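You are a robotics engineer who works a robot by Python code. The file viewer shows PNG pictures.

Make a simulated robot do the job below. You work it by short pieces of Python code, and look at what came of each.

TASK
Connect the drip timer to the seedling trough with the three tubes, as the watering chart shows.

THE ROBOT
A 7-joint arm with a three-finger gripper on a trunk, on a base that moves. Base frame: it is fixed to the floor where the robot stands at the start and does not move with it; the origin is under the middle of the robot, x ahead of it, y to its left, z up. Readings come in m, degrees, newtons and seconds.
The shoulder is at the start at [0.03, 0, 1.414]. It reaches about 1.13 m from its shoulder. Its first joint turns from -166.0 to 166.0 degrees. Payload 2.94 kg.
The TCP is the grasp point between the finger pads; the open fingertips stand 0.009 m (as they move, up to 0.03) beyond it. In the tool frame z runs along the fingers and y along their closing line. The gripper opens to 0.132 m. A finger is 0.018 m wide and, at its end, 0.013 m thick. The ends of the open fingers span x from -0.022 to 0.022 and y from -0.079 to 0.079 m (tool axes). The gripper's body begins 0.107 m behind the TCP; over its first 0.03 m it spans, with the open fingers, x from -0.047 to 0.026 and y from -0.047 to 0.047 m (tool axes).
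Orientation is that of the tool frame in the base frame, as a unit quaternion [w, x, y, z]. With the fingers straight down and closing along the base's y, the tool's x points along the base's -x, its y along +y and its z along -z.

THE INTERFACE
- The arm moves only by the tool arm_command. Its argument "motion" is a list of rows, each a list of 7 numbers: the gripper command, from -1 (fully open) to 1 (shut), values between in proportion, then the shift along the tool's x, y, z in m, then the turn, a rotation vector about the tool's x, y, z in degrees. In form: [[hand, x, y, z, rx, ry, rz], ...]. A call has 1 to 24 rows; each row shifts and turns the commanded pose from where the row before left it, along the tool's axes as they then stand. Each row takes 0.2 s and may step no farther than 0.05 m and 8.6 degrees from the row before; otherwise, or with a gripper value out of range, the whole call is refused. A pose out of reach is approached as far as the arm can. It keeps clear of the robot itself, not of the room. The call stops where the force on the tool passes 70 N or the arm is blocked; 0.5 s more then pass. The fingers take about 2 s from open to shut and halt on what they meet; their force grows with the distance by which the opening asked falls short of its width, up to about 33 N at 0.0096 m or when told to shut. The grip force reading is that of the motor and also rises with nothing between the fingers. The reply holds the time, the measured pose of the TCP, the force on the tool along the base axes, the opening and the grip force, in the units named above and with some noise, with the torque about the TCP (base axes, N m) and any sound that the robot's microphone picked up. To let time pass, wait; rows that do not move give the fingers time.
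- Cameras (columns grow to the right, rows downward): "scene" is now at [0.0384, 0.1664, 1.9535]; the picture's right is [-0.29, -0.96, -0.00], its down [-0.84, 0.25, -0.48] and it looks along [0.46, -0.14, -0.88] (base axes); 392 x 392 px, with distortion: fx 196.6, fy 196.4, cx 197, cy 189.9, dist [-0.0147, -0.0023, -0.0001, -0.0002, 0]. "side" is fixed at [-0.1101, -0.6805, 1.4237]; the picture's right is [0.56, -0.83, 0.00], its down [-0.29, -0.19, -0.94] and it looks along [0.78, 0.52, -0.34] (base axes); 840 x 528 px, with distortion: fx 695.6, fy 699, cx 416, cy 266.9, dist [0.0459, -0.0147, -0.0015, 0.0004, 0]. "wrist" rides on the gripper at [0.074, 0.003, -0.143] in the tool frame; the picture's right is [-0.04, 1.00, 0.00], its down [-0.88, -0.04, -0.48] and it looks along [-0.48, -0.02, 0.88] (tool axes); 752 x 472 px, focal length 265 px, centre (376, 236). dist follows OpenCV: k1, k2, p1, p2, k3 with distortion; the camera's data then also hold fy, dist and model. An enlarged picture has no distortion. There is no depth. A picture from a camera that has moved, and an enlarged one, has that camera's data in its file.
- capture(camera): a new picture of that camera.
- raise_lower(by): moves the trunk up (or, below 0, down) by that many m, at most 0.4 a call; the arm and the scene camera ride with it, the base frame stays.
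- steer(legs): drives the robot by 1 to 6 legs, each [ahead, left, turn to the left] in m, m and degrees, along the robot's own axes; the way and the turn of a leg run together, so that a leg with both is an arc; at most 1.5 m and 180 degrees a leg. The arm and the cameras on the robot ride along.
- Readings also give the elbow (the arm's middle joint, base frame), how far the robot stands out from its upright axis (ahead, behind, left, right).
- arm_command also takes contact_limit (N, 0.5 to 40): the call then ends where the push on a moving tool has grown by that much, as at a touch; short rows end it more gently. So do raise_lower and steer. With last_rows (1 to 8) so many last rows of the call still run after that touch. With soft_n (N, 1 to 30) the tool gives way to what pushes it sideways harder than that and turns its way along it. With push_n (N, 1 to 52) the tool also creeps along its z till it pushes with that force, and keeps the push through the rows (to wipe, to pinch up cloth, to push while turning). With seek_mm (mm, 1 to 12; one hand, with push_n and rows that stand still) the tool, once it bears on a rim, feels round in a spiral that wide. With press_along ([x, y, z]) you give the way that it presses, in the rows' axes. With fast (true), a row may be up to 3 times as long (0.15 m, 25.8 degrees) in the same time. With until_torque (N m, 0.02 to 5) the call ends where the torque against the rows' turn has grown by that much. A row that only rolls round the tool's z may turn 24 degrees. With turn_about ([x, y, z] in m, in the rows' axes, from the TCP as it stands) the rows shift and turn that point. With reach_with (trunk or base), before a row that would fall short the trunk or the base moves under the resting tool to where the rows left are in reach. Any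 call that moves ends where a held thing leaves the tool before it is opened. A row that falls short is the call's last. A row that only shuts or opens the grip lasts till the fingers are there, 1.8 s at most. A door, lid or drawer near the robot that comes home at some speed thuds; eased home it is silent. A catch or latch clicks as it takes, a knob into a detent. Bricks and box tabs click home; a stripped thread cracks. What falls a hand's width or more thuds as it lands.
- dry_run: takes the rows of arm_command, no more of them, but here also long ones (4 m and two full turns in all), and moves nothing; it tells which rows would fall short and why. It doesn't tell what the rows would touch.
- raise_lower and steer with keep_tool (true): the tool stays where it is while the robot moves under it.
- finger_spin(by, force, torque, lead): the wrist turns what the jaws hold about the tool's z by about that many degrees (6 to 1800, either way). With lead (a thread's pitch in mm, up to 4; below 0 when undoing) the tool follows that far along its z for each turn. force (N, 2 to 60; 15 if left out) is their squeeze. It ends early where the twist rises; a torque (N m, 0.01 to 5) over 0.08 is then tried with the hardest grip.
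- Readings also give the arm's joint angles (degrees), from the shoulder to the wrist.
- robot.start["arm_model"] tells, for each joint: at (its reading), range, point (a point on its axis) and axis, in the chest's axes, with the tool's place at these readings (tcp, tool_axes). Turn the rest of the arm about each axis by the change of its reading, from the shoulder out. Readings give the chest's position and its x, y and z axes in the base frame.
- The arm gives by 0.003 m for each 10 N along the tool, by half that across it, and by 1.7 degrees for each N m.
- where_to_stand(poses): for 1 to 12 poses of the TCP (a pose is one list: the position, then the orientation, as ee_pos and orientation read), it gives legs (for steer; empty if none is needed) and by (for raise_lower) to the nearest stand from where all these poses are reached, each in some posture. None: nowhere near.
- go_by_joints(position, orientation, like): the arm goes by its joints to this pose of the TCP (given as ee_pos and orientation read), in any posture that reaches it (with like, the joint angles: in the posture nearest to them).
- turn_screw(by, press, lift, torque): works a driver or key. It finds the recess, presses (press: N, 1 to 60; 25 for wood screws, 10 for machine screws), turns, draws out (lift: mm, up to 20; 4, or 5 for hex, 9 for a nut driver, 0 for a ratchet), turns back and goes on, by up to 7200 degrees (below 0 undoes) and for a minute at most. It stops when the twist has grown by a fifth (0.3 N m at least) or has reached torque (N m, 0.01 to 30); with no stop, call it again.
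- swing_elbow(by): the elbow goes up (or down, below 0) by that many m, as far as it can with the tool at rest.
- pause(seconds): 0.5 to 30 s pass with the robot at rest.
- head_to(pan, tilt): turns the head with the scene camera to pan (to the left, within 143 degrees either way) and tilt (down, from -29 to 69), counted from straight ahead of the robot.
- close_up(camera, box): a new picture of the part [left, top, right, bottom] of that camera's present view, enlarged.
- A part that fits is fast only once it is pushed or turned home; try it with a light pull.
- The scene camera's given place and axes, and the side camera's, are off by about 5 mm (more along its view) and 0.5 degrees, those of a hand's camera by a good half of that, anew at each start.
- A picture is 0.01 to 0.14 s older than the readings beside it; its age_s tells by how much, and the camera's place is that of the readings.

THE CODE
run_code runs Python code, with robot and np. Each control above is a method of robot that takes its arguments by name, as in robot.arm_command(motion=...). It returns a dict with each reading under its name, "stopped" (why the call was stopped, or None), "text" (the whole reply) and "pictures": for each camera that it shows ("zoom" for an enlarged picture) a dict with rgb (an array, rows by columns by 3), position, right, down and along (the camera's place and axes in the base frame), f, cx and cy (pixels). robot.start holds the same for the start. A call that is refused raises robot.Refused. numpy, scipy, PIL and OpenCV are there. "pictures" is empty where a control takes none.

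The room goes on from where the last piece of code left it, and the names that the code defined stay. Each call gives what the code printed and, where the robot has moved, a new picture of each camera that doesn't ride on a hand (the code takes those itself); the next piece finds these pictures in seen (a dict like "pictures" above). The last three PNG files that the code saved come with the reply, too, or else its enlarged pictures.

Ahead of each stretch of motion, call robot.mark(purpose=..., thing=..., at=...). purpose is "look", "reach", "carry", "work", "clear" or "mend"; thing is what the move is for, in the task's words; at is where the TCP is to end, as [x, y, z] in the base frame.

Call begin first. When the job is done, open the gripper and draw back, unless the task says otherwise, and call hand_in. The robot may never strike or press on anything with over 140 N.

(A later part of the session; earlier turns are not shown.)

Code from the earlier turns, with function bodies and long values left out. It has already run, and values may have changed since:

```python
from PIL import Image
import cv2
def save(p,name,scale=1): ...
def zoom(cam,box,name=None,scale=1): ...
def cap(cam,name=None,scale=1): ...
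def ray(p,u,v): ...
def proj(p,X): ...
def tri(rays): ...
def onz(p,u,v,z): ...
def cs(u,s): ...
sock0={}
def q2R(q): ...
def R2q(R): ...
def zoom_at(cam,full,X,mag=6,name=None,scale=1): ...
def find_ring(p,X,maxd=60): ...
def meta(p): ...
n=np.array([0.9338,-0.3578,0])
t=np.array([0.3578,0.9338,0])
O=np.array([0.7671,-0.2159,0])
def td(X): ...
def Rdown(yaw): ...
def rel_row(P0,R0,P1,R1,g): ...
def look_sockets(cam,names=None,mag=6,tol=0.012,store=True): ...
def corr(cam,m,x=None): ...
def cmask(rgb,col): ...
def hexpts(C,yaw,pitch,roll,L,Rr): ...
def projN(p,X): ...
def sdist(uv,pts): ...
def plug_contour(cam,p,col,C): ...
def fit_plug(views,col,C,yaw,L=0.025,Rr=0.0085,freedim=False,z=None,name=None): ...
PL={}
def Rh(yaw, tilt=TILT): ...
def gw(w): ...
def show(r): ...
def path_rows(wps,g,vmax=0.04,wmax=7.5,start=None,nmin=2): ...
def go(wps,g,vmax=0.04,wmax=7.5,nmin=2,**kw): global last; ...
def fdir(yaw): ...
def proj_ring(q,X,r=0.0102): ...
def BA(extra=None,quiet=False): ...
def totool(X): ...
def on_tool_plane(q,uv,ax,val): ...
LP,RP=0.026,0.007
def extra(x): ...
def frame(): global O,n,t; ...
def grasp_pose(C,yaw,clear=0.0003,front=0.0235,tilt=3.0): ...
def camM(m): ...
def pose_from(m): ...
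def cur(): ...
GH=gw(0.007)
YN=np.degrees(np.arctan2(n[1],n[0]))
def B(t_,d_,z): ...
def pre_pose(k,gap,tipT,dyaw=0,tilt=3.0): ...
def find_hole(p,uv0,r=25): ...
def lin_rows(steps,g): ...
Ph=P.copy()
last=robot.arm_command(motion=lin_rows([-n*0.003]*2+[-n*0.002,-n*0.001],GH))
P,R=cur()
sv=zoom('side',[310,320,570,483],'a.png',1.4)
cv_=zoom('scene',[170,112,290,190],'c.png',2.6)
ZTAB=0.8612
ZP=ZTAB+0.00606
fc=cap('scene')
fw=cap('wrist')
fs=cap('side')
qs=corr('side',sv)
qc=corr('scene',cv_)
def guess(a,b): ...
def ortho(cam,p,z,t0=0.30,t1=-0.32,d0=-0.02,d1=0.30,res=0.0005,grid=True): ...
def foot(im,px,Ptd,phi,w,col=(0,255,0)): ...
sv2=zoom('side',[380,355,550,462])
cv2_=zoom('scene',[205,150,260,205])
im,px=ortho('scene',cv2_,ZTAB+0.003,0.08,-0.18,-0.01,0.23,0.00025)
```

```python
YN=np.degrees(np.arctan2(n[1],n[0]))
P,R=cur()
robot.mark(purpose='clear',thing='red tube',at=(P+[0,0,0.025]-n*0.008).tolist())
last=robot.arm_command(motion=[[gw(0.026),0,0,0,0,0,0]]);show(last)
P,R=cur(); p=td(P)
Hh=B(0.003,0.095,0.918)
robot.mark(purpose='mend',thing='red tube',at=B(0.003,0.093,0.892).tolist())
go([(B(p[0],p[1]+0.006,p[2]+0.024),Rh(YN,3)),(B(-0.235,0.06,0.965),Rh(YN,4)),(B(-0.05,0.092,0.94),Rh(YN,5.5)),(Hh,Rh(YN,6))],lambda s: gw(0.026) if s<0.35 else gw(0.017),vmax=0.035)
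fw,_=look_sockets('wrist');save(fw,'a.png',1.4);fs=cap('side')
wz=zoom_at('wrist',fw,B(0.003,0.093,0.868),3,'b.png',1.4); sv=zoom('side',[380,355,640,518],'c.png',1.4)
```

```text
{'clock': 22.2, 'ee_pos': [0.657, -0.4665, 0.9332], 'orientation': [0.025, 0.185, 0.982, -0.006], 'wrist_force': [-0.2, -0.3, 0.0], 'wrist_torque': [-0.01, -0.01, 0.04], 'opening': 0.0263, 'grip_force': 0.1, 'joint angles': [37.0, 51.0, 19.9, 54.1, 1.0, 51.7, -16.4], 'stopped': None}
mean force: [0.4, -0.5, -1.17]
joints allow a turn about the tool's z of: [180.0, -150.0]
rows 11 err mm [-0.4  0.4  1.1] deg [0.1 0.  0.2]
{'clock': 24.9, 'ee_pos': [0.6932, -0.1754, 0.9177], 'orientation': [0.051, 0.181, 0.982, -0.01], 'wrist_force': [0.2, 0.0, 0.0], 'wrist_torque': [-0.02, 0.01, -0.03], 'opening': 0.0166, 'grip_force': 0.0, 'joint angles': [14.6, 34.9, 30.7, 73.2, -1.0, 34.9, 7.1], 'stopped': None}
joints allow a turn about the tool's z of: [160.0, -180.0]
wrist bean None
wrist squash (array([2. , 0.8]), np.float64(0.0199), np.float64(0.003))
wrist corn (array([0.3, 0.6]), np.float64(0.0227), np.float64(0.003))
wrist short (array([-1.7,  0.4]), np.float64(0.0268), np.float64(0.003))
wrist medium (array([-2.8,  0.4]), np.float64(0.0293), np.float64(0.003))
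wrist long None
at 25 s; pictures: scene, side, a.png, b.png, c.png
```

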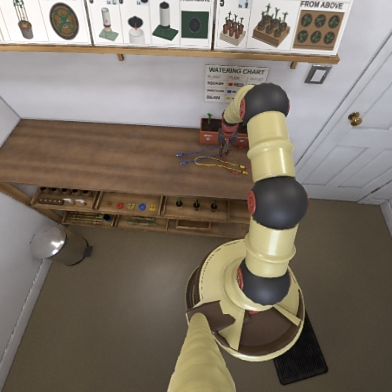

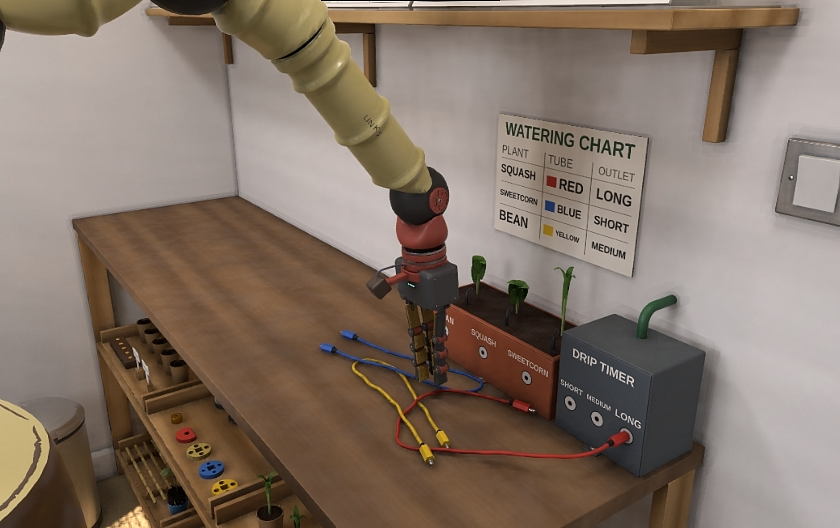

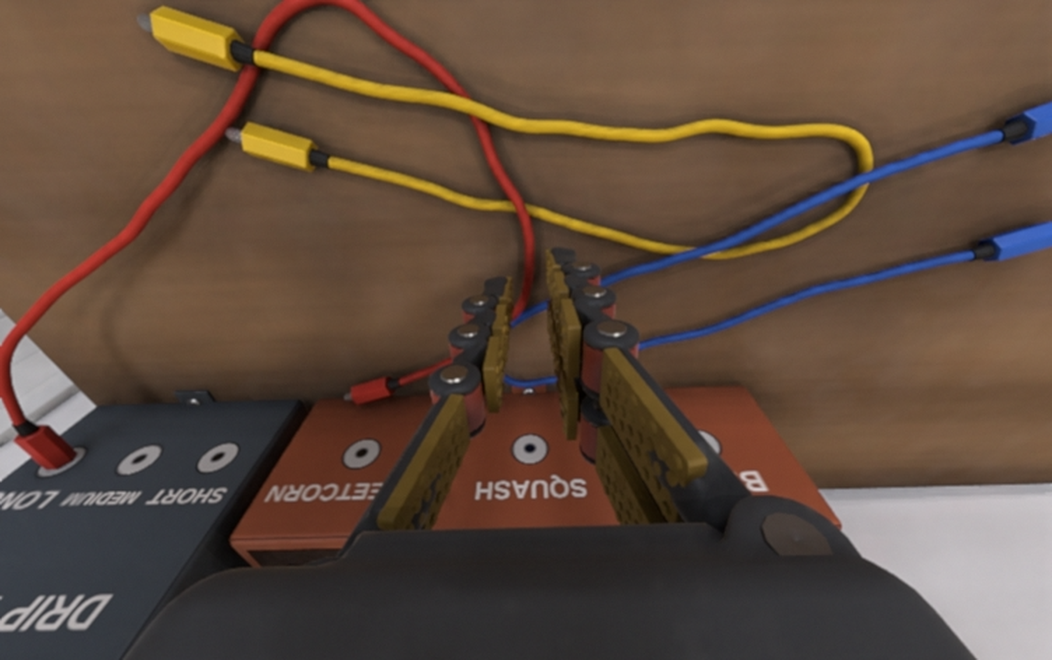

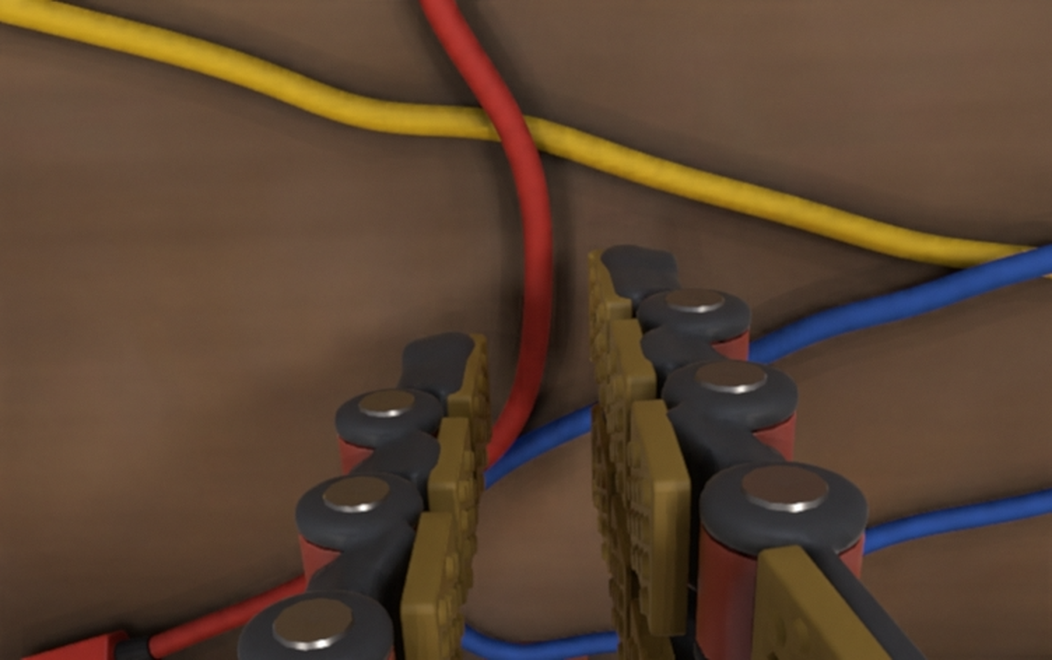

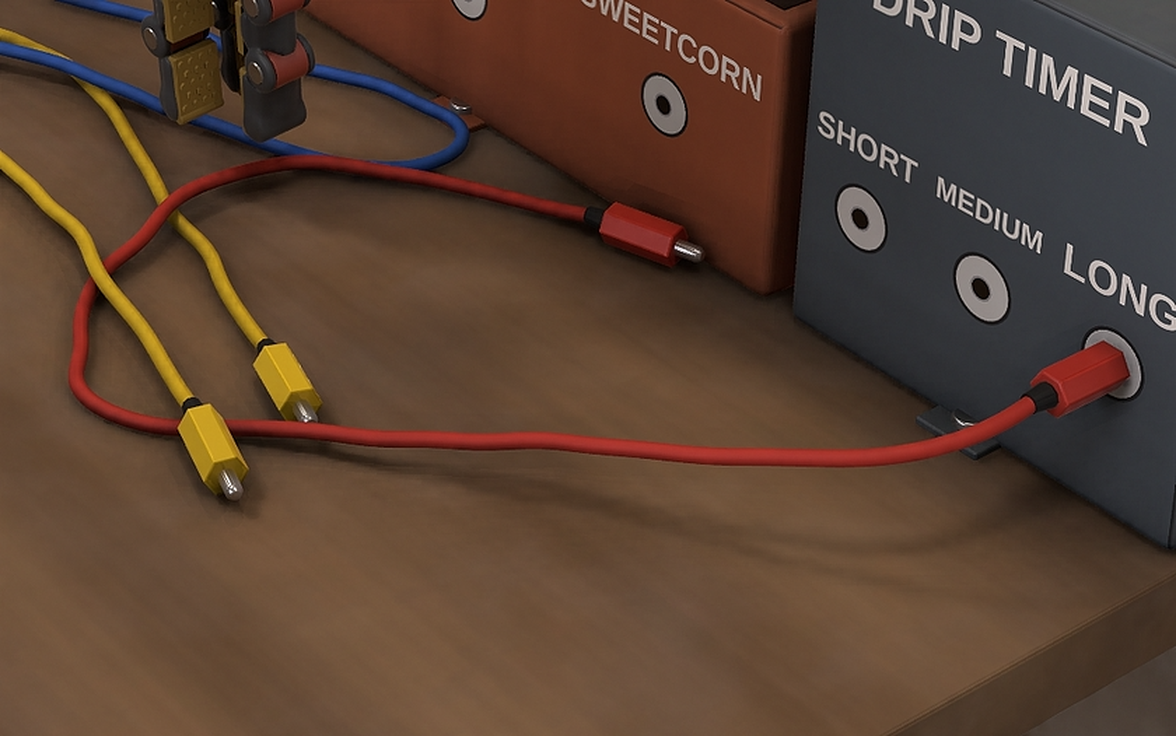

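```python
BA(extra);frame();YN=np.degrees(np.arctan2(n[1],n[0]))
def tube_pts(q1,p1,pts1,q2,p2,col,z0=0.86,z1=0.90):
    m=cmask(p2['rgb'],col).astype(np.uint8); out=[]
    for uv in pts1:
        o,d=ray(q1,*uv); zs=np.arange(z0,z1,0.0001); X=o+np.outer((zs-o[2])/d[2],d); U=np.round(projN(q2,X)).astype(int)
        ok=(U[:,0]>=0)&(U[:,0]<m.shape[1])&(U[:,1]>=0)&(U[:,1]<m.shape[0]); h=np.zeros(len(zs),bool); h[ok]=m[U[ok,1],U[ok,0]]>0
        if h.any(): out.append(X[h].mean(0)); print(uv.round(),td(out[-1]),'h',round(out[-1][2]-ZTAB,4),h.sum())
    return out
qw=corr('wrist',wz);qs=corr('side',sv)
pp=tube_pts(qw,wz,[cs(u,1.4) for u in((512,130),(531,190),(539,250),(538,310),(532,370),(518,415))],qs,sv,'r',0.86,0.88)
im,px=ortho('wrist',wz,ZTAB+0.003,0.08,-0.10,0.03,0.17,0.0002); foot(im,px,(0.002,0.094),0,0.017); Image.fromarray(im).save('a.png')
```

```text
wrist [-1.9  0.6  3.6] [-0.16 -0.07 -0.04] +- [0.3 0.3 0.6]
scene [-2.5 -0.9 -8.2] [ 0.28 -0.27 -0.23] +- [3.6 3.6 2.4]
side [0.5 1.1 1.8] [-0.05  0.06  0.  ] +- [2.9 3.1 1.6]
bean [ 0.8181 -0.12    0.9104] [0.6 0.4 0.5]
squash [ 0.7822 -0.2131  0.9104] [0.4 0.3 0.5]
corn [ 0.7462 -0.3063  0.9104] [0.3 0.3 0.5]
short [ 0.7151 -0.3872  0.9103] [0.3 0.3 0.5]
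medium [ 0.6979 -0.432   0.9103] [0.4 0.3 0.5]
long [ 0.6806 -0.4767  0.9103] [0.4 0.3 0.5]
cost 14.251481172369985 157
normal yaws [np.float64(-21.1), np.float64(-21.09), np.float64(-21.09)]
[366.  93.] [0.0001 0.1277 0.8686] h 0.0074 59
[379. 136.] [0.0028 0.1176 0.8687] h 0.0075 61
[385. 178.] [0.0038 0.1068 0.8683] h 0.0071 63
[384. 221.] [0.0033 0.0953 0.868 ] h 0.0068 65
[380. 264.] [0.0017 0.083  0.8676] h 0.0064 73
[370. 296.] [-0.0014  0.0725  0.866 ] h 0.0048 74
at 25 s; pictures: a.png
```

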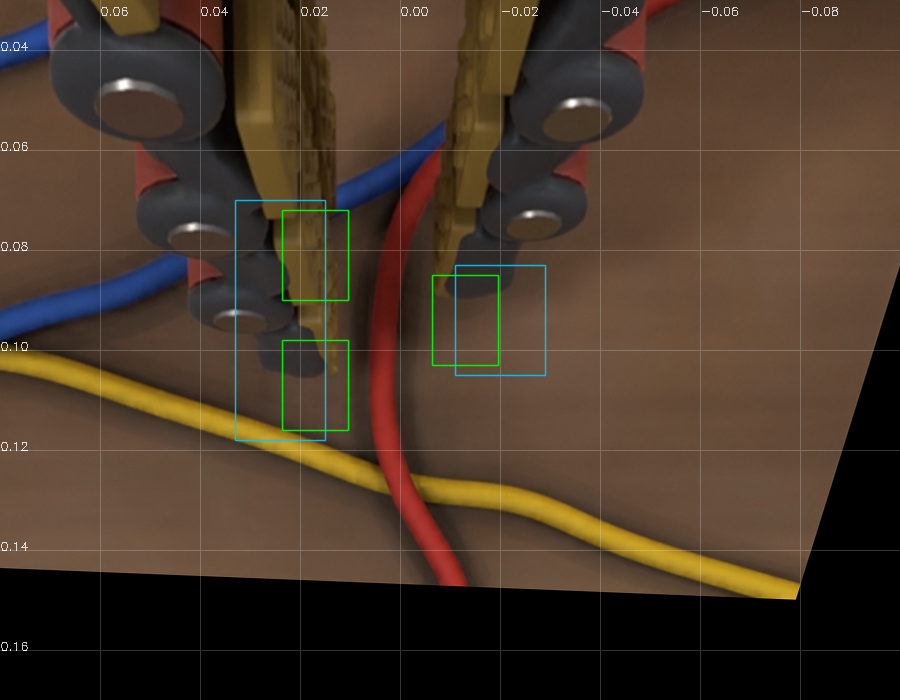

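```python
G=B(0.0022,0.096,0.8917); RG=Rh(YN,6)
go([(G,RG)],gw(0.017),vmax=0.015,nmin=3)
P,R=cur(); print(td(P))
GT=gw(0.002)
last=robot.arm_command(motion=lin_rows([[0,0,-0.0008]],GT)+[[GT,0,0,0,0,0,0]]*3);show(last)
fw=cap('wrist');wz=zoom_at('wrist',fw,B(0.003,0.093,0.868),4,'b.png',1.2); fs=cap('side');sv=zoom_at('side',fs,B(0.003,0.093,0.868),6,'c.png',1.2)
```

```text
rows 3 err mm [-0.2 -1.4 -0.4] deg [-0.26  0.04 -0.23]
{'clock': 26.3, 'ee_pos': [0.6939, -0.1775, 0.8905], 'orientation': [0.051, 0.185, 0.981, -0.012], 'wrist_force': [0.8, 0.3, 2.2], 'wrist_torque': [0.06, -0.04, 0.02], 'opening': 0.0166, 'grip_force': 0.3, 'joint angles': [14.7, 37.3, 31.4, 72.0, -1.6, 33.0, 8.0], 'stopped': None}
joints allow a turn about the tool's z of: [160.0, -180.0]
[0.0008 0.0956 0.8913]
{'clock': 28.1, 'ee_pos': [0.6934, -0.1766, 0.8879], 'orientation': [0.051, 0.185, 0.981, -0.012], 'wrist_force': [0.3, 0.8, 0.6], 'wrist_torque': [-0.02, -0.01, 0.01], 'opening': 0.0035, 'grip_force': 32.7, 'joint angles': [14.7, 37.4, 31.4, 72.0, -1.6, 32.9, 8.0], 'stopped': None}
mean force: [0.11, 0.08, 1.45]
joints allow a turn about the tool's z of: [160.0, -180.0]
at 28 s; pictures: scene, side, b.png, c.png
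```

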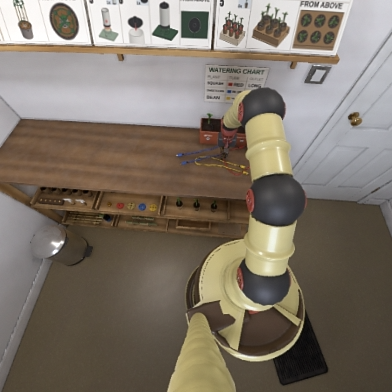

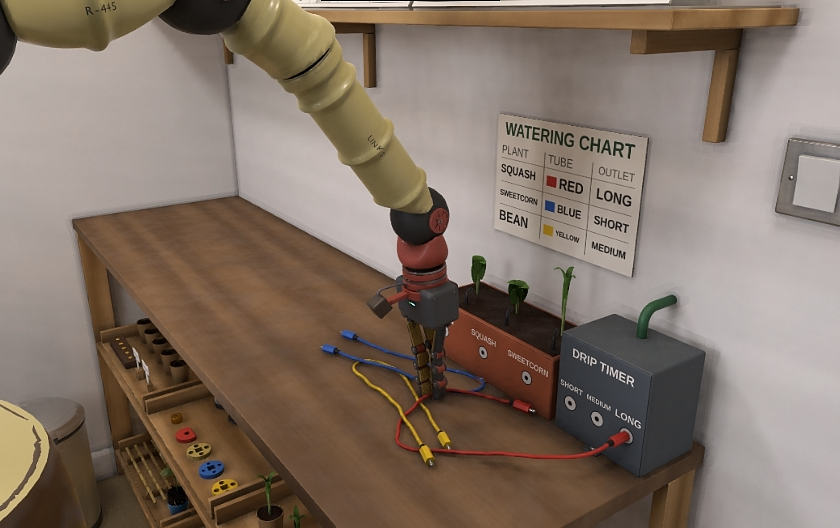

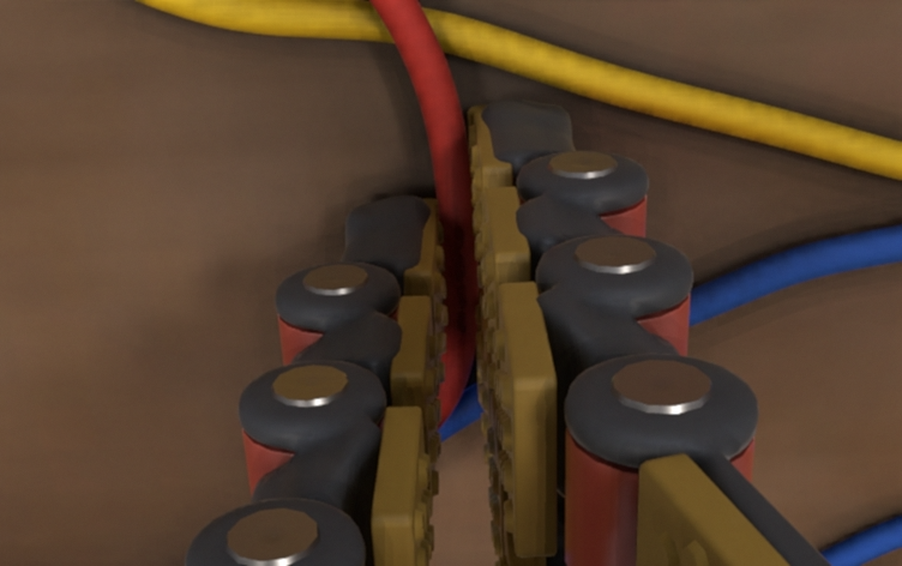

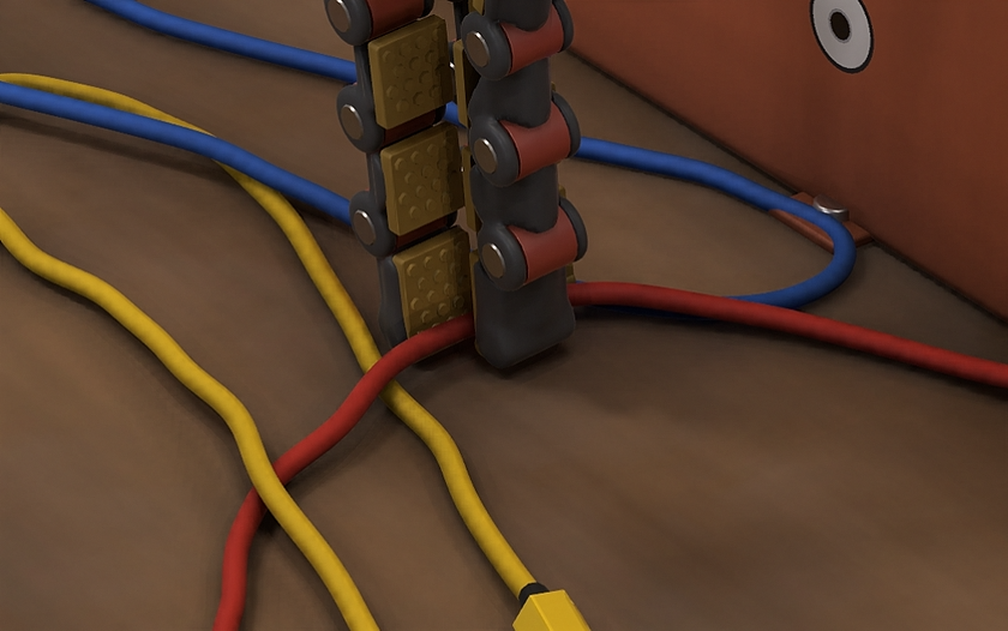

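```python
P,R=cur();print(td(P))
E=B(-0.008,0.168,0.900)
robot.mark(purpose='mend',thing='red tube',at=E.tolist())
go([(B(0.001,0.104,0.899),RG),(E,RG)],GT,vmax=0.016)
fw=cap('wrist');save(fw,'a.png',1.4); fs=cap('side'); sv=zoom('side',[310,330,630,530-2],'b.png',1.4)
im,px=ortho('side',sv,ZTAB+0.004); Image.fromarray(im).save('c.png')
```

```text
[0.0021 0.0949 0.8895]
rows 6 err mm [0.6 0.  0.1] deg [ 0.29 -0.05  0.32]
{'clock': 29.7, 'ee_pos': [0.6209, -0.161, 0.9005], 'orientation': [0.052, 0.181, 0.982, -0.007], 'wrist_force': [0.0, 0.3, 0.1], 'wrist_torque': [-0.03, 0.0, -0.02], 'opening': 0.0035, 'grip_force': 32.8, 'joint angles': [15.1, 27.3, 36.4, 83.7, -0.7, 26.4, 6.4], 'stopped': None}
joints allow a turn about the tool's z of: [160.0, -180.0]
at 30 s; pictures: scene, side, a.png, b.png, c.png
```

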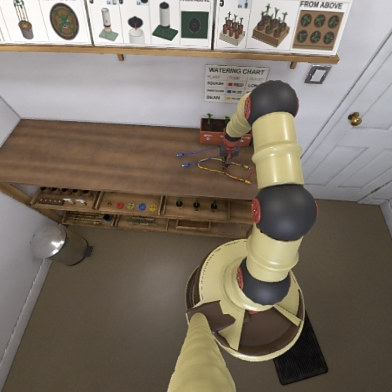

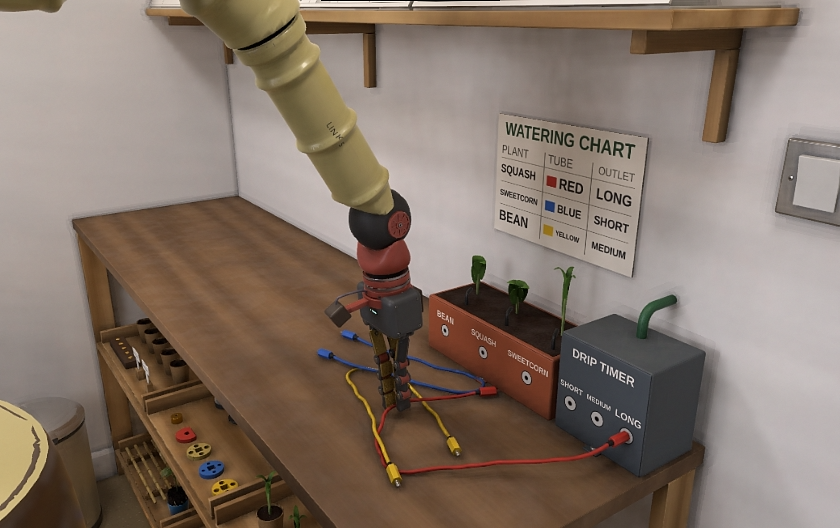

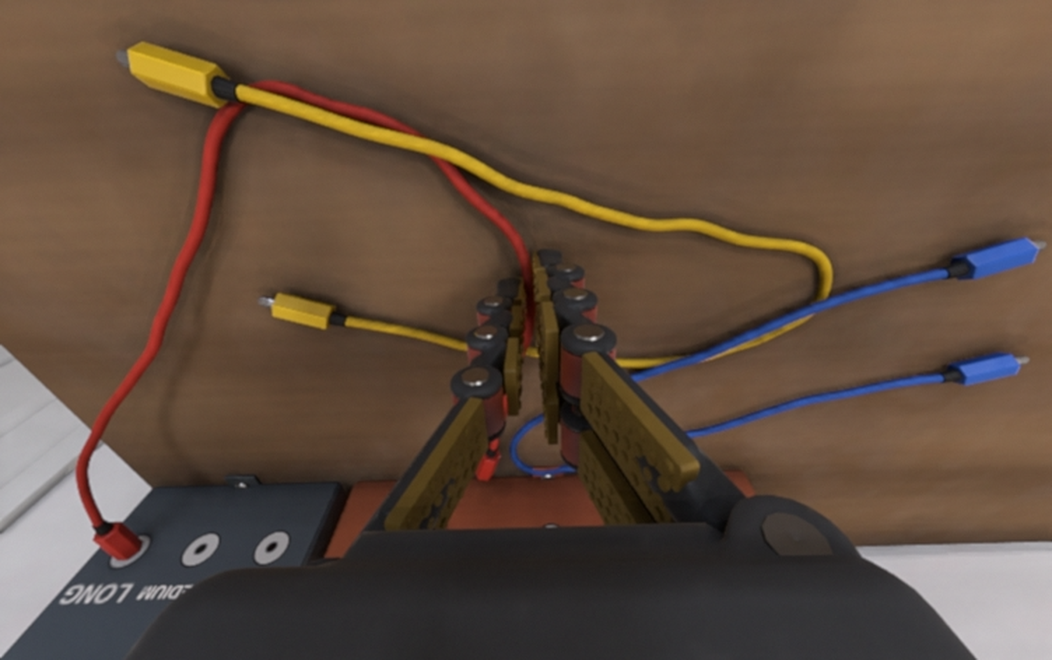

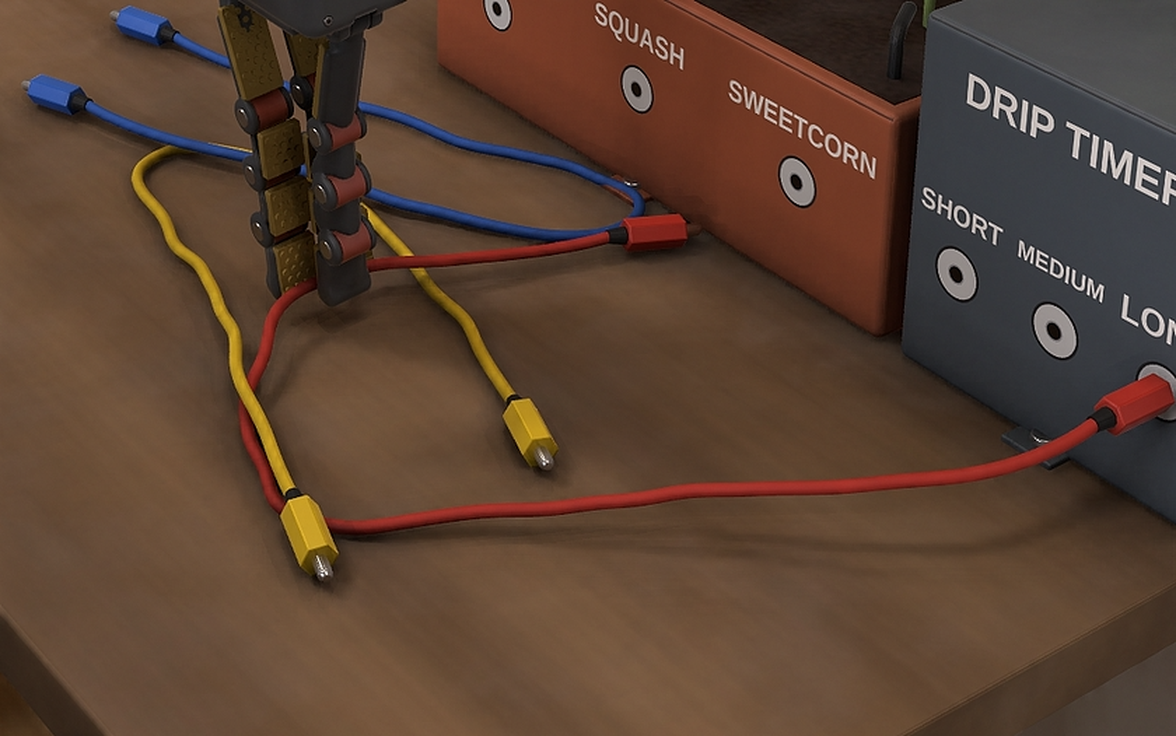

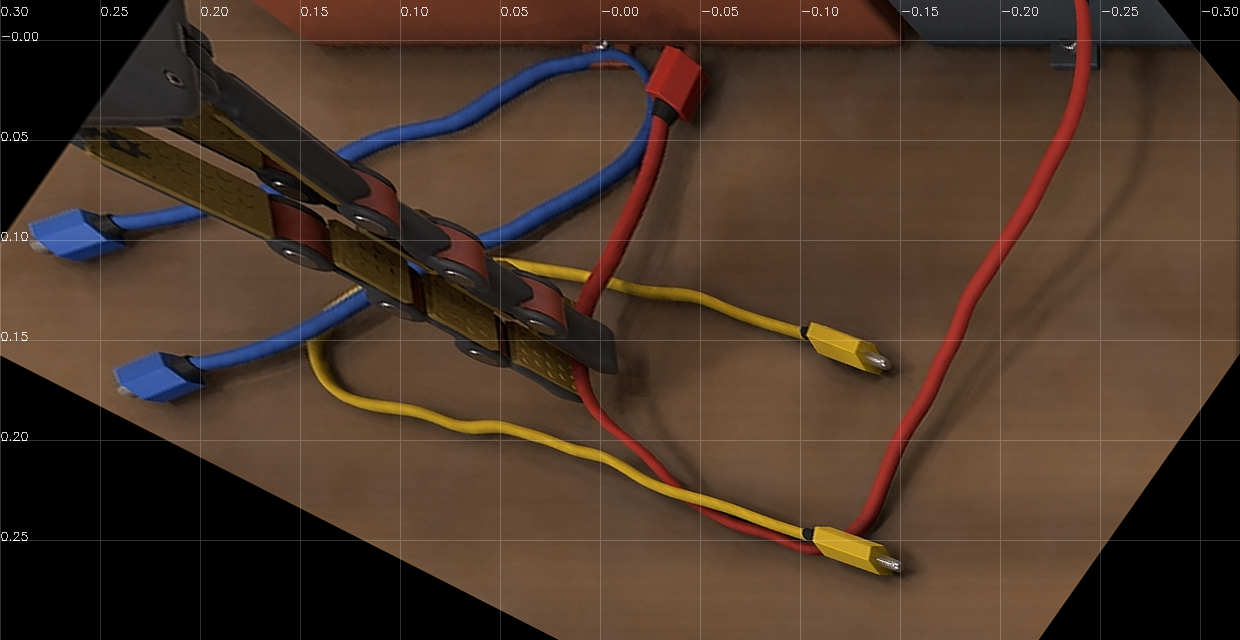

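```python
E=B(-0.066,0.184,0.900)
robot.mark(purpose='mend',thing='red tube',at=E.tolist())
go([(B(-0.03,0.18,0.9005),RG),(E,RG)],GT,vmax=0.016)
def overview():
    global fw,fs,sv
    fw=cap('wrist');save(fw,'a.png',1.4); fs=cap('side'); sv=zoom('side',[310,330,630,530-2],'b.png',1.4)
    im,px=ortho('side',sv,ZTAB+0.004,d1=0.34); Image.fromarray(im).save('c.png')
overview()
```

```text
rows 5 err mm [-2.3 -0.3  0.6] deg [-0.18  0.19 -0.25]
{'clock': 31.1, 'ee_pos': [0.5837, -0.2084, 0.8999], 'orientation': [0.05, 0.186, 0.981, -0.012], 'wrist_force': [-0.8, -0.5, 0.7], 'wrist_torque': [0.0, 0.03, 0.0], 'opening': 0.0035, 'grip_force': 33.2, 'joint angles': [20.5, 25.0, 37.6, 86.6, -0.7, 24.6, 1.4], 'stopped': None}
joints allow a turn about the tool's z of: [170.0, -170.0]
at 31 s; pictures: scene, side, a.png, b.png, c.png
```

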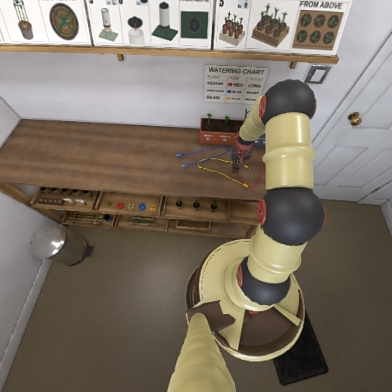

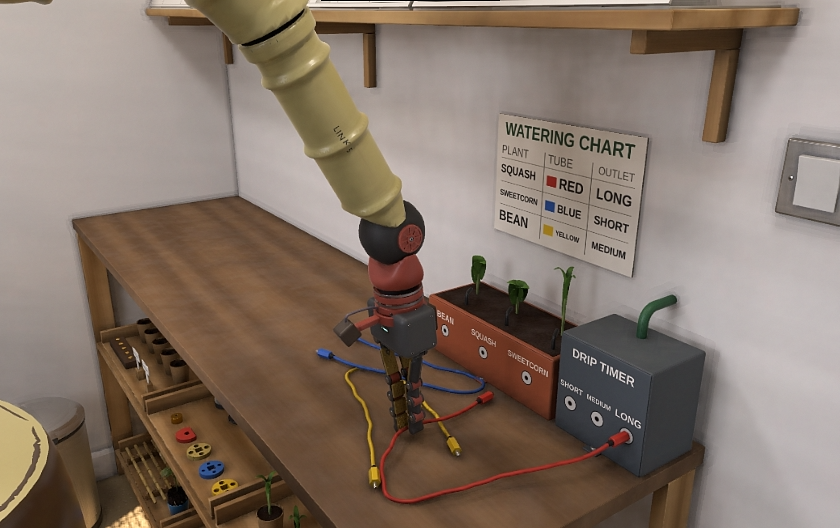

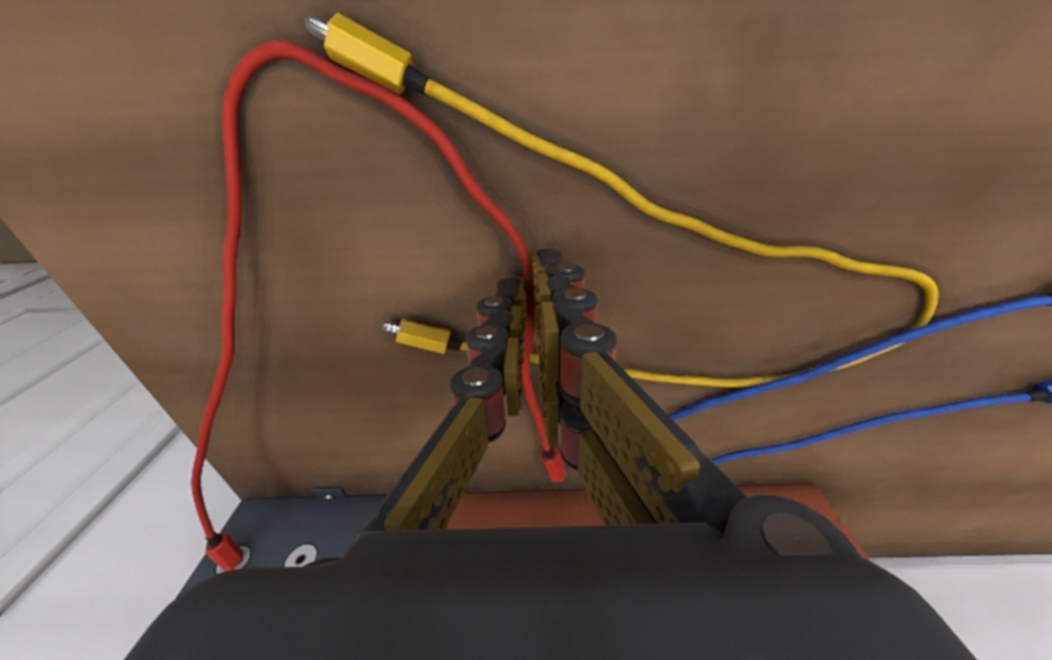

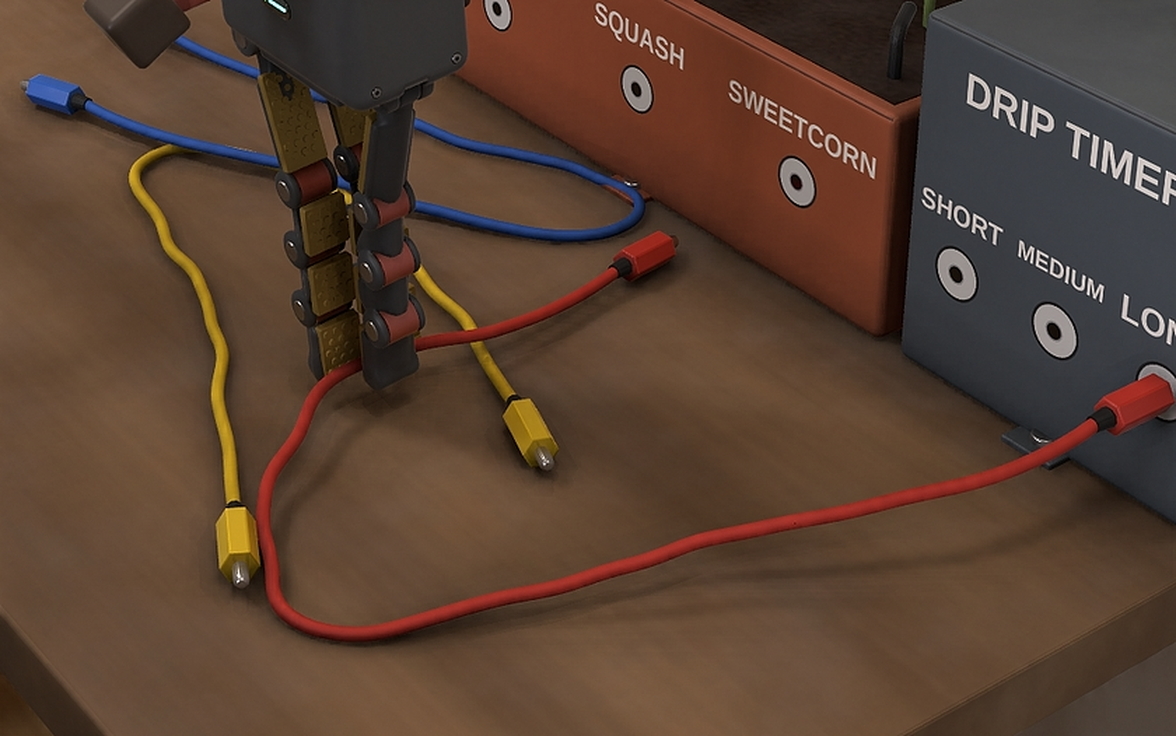

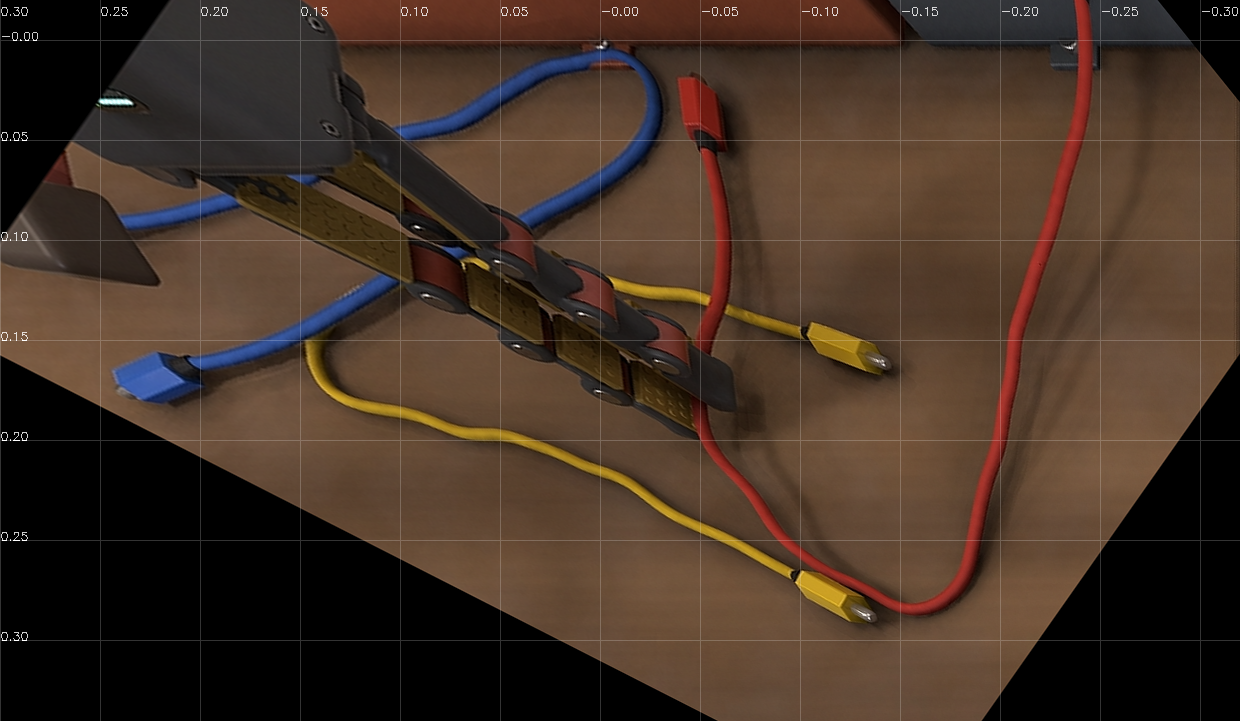

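```python
P,R=cur();print(td(P))
E=B(-0.076,0.187,0.894)
robot.mark(purpose='mend',thing='red tube',at=E.tolist())
go([(E,Rh(YN-6,6))],GT,vmax=0.01,nmin=3)
robot.mark(purpose='clear',thing='red tube',at=(E+[0,0,0.03]).tolist())
last=robot.arm_command(motion=[[gw(0.026),0,0,0,0,0,0]]);show(last)
overview()
```

```text
[-0.0671  0.186   0.9006]
rows 3 err mm [-0.9  1.3 -0.4] deg [-0.36 -0.32 -0.05]
{'clock': 32.2, 'ee_pos': [0.5819, -0.2164, 0.8921], 'orientation': [0.055, 0.234, 0.971, -0.014], 'wrist_force': [0.4, -0.3, 0.6], 'wrist_torque': [-0.01, 0.01, -0.02], 'opening': 0.0035, 'grip_force': 32.7, 'joint angles': [21.2, 25.3, 38.2, 86.6, -1.9, 23.2, 7.7], 'stopped': None}
joints allow a turn about the tool's z of: [160.0, -180.0]
{'clock': 33.1, 'ee_pos': [0.5822, -0.2167, 0.8922], 'orientation': [0.053, 0.234, 0.971, -0.012], 'wrist_force': [-0.1, -0.4, 0.2], 'wrist_torque': [0.02, -0.02, -0.02], 'opening': 0.0255, 'grip_force': 0.1, 'joint angles': [21.3, 25.4, 38.1, 86.5, -1.2, 23.4, 6.9], 'stopped': None}
mean force: [0.33, -0.29, 0.03]
joints allow a turn about the tool's z of: [160.0, -180.0]
at 33 s; pictures: scene, side, a.png, b.png, c.png
```

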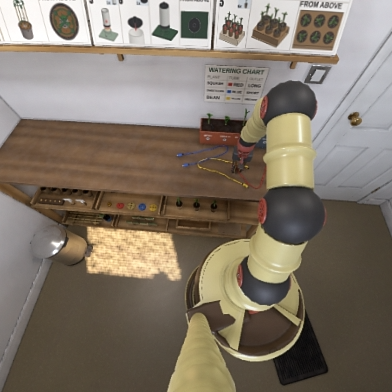

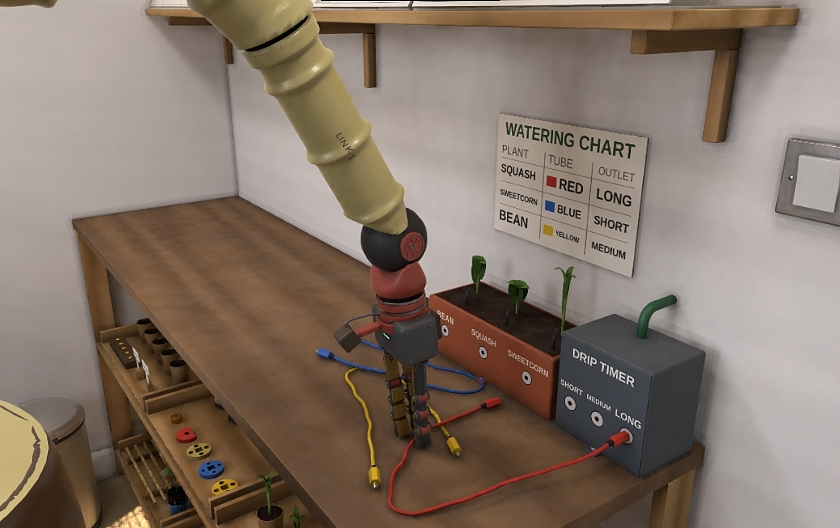

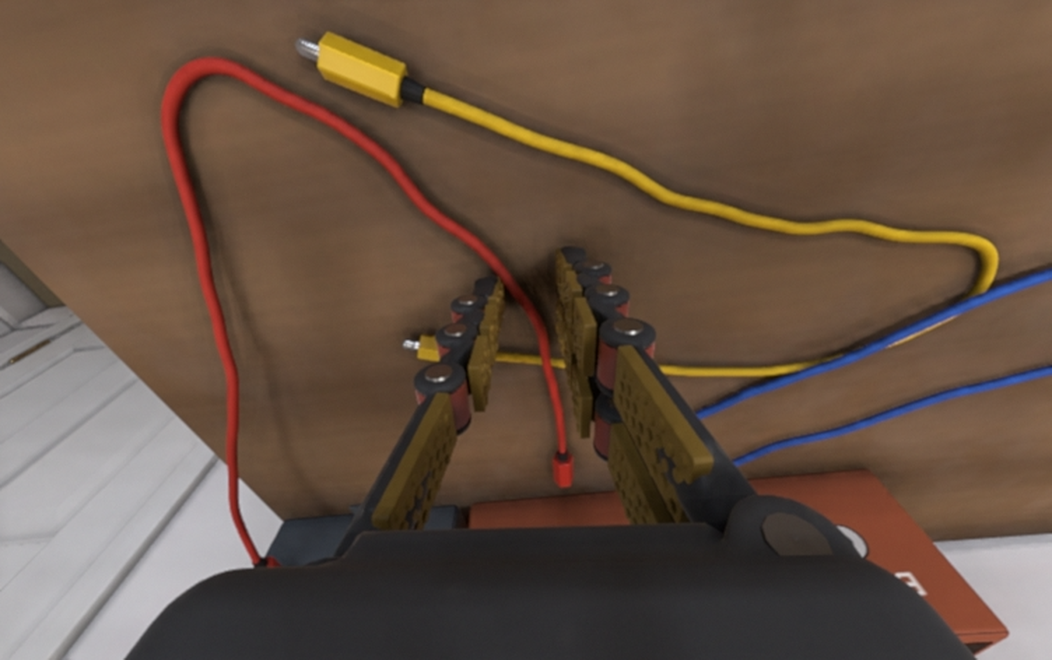

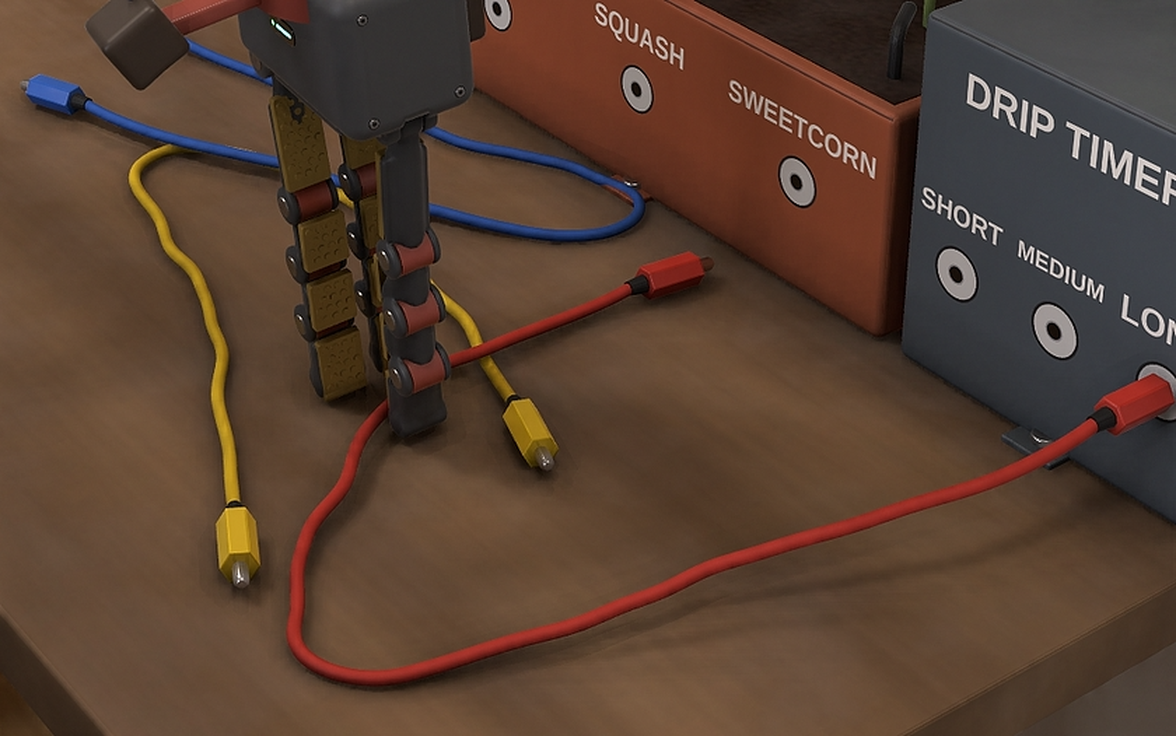

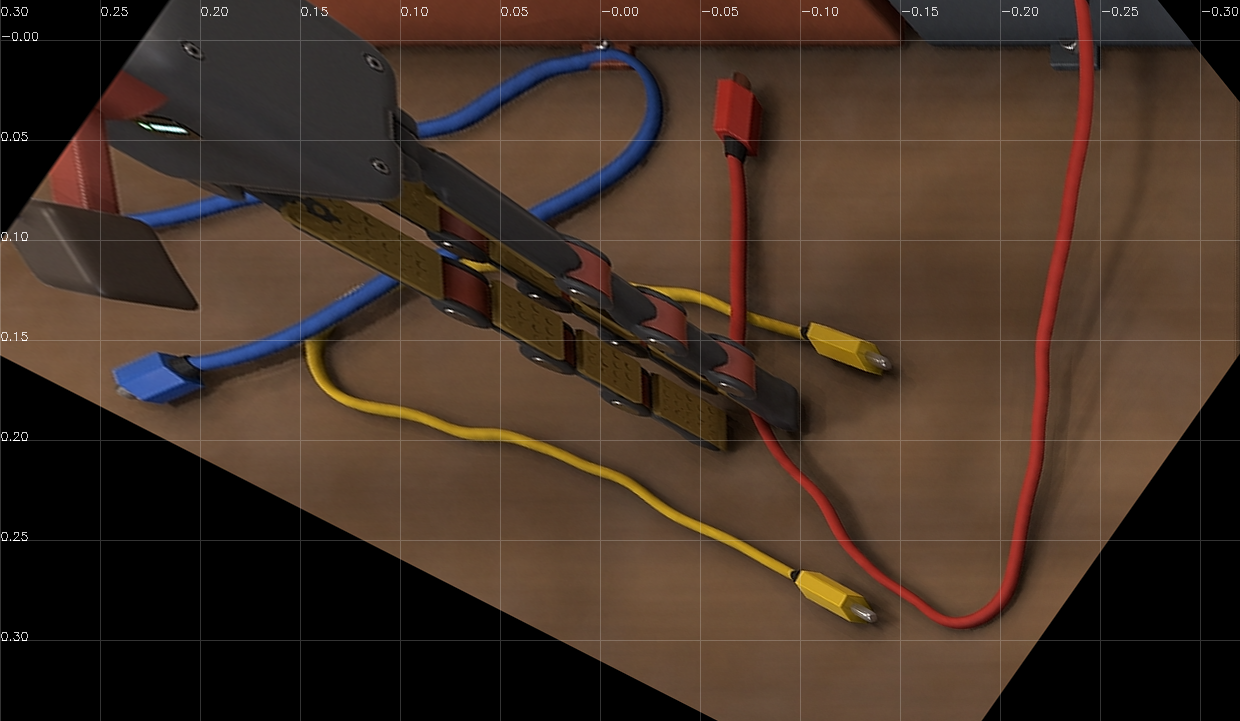

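```python
_pc=plug_contour
def plug_contour(cam,p,col,C):
    r=_pc(cam,p,col,C)
    if r is None: return None
    c,s=r; d=sdist(c,c); return c[d>-max(1.0,0.00025*s)],s
def meas(k,C,yaw,cams=('side','wrist'),name=None,z=None):
    vv=[]
    for c in cams:
        f=cap(c); vv.append((c,zoom_at(c,f,C,6 if c!='wrist' else 5)))
    C,yaw,_,_,e=fit_plug(vv,k[0],np.array(C),yaw,LP,RP,name=name,z=z); PL[k]=(C,yaw); print(k,C,td(C),'yaw',round(yaw,1),'rel',round(yaw-YN,1),'res',round(e,2)); return C,yaw
C,yaw=meas('r1',B(-0.071,0.04,ZP),YN)
ZTAB=0.8612; ZP=ZTAB+0.00606
G,RG=grasp_pose(C,yaw,clear=0.0); print(td(G))
robot.mark(purpose='reach',thing='red tube',at=G.tolist())
P,R=cur();p=td(P)
go([(B(p[0],p[1]-0.008,0.91),R),(B(-0.073,0.11,0.921),Rh(yaw-2,4)),(G+[0,0,0.019],RG)],gw(0.028),vmax=0.03)
C,yaw=meas('r1',C,yaw,name='a.png'); G,RG=grasp_pose(C,yaw,clear=0.0); print(G-cur()[0])
fw=cap('wrist');wz=zoom_at('wrist',fw,C,3,'b.png',1.2)
```

```text
r1 [ 0.7165 -0.2659  0.8676] [-0.073   0.0424  0.8676] yaw -25.6 rel -4.5 res 0.3
[-0.072   0.0541  0.8913]
rows 6 err mm [ 0.9 -0.8  0.4] deg [0.1  0.03 0.1 ]
{'clock': 35.4, 'ee_pos': [0.7044, -0.2628, 0.911], 'orientation': [0.025, 0.222, 0.975, -0.005], 'wrist_force': [0.8, 1.0, -1.4], 'wrist_torque': [0.01, -0.03, 0.0], 'opening': 0.0276, 'grip_force': 0.0, 'joint angles': [21.2, 42.9, 26.4, 64.4, -0.1, 43.0, 4.4], 'stopped': None}
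joints allow a turn about the tool's z of: [160.0, -170.0]
r1 [1.3011 0.0093 0.5212] [ 0.3942 -0.4041  0.5212] yaw -23.3 rel -2.2 res 0.19
[ 0.5835  0.2756 -0.0194]
at 35 s; pictures: scene, side, a.png, b.png
```

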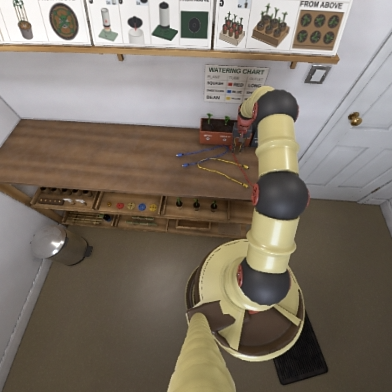

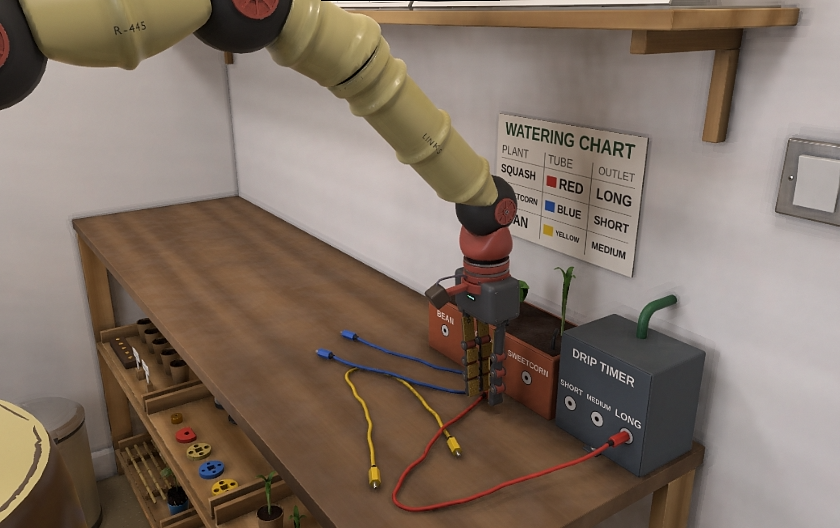

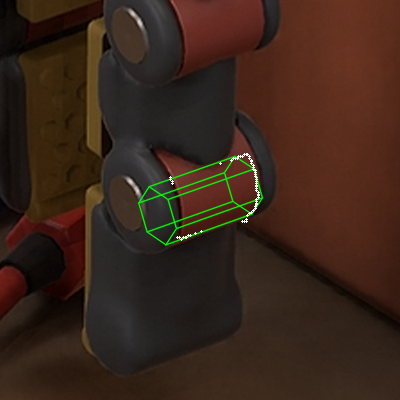

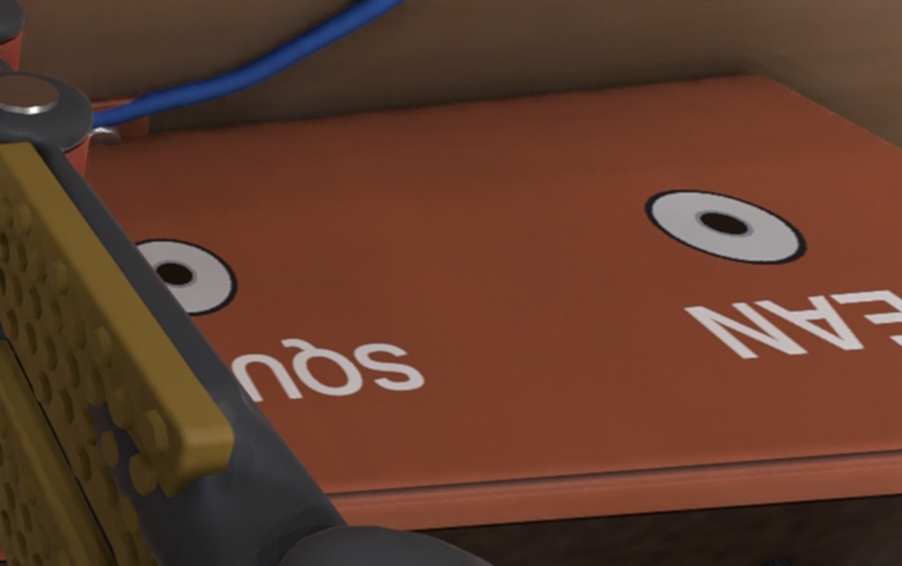

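```python
C0=np.array([0.7165,-0.2659,ZP]); yaw=-25.6
wz=zoom_at('wrist',fw,C0,6); 
def overlay(cam,p,C,yaw,name,pitch=0,roll=0,scale=1.3,extra_pts=()):
    q=corr(cam,p); im=cv2.resize(p['rgb'],None,fx=scale,fy=scale,interpolation=cv2.INTER_CUBIC); w=(projN(q,hexpts(C,yaw,pitch,roll,LP,RP))+0.5)*scale-0.5
    for i in range(6):
        for a,b in((i,(i+1)%6),(6+i,6+(i+1)%6),(i,i+6)): cv2.line(im,tuple(np.round(w[a]*16).astype(int).tolist()),tuple(np.round(w[b]*16).astype(int).tolist()),(0,255,0),1,cv2.LINE_AA,4)
    for X in extra_pts:
        u=(proj(q,X)+0.5)*scale-0.5; cv2.drawMarker(im,tuple(np.round(u).astype(int).tolist()),(0,255,255),cv2.MARKER_CROSS,12,1)
    Image.fromarray(im).save(name)
overlay('wrist',wz,C0,yaw,'a.png')
try: print(fit_plug([('wrist',wz)],'r',C0,yaw,LP,RP,z=ZP,name='b.png'))
except Exception as e: print(e)
```

```text
need at least one array to concatenate
at 35 s; pictures: a.png
```

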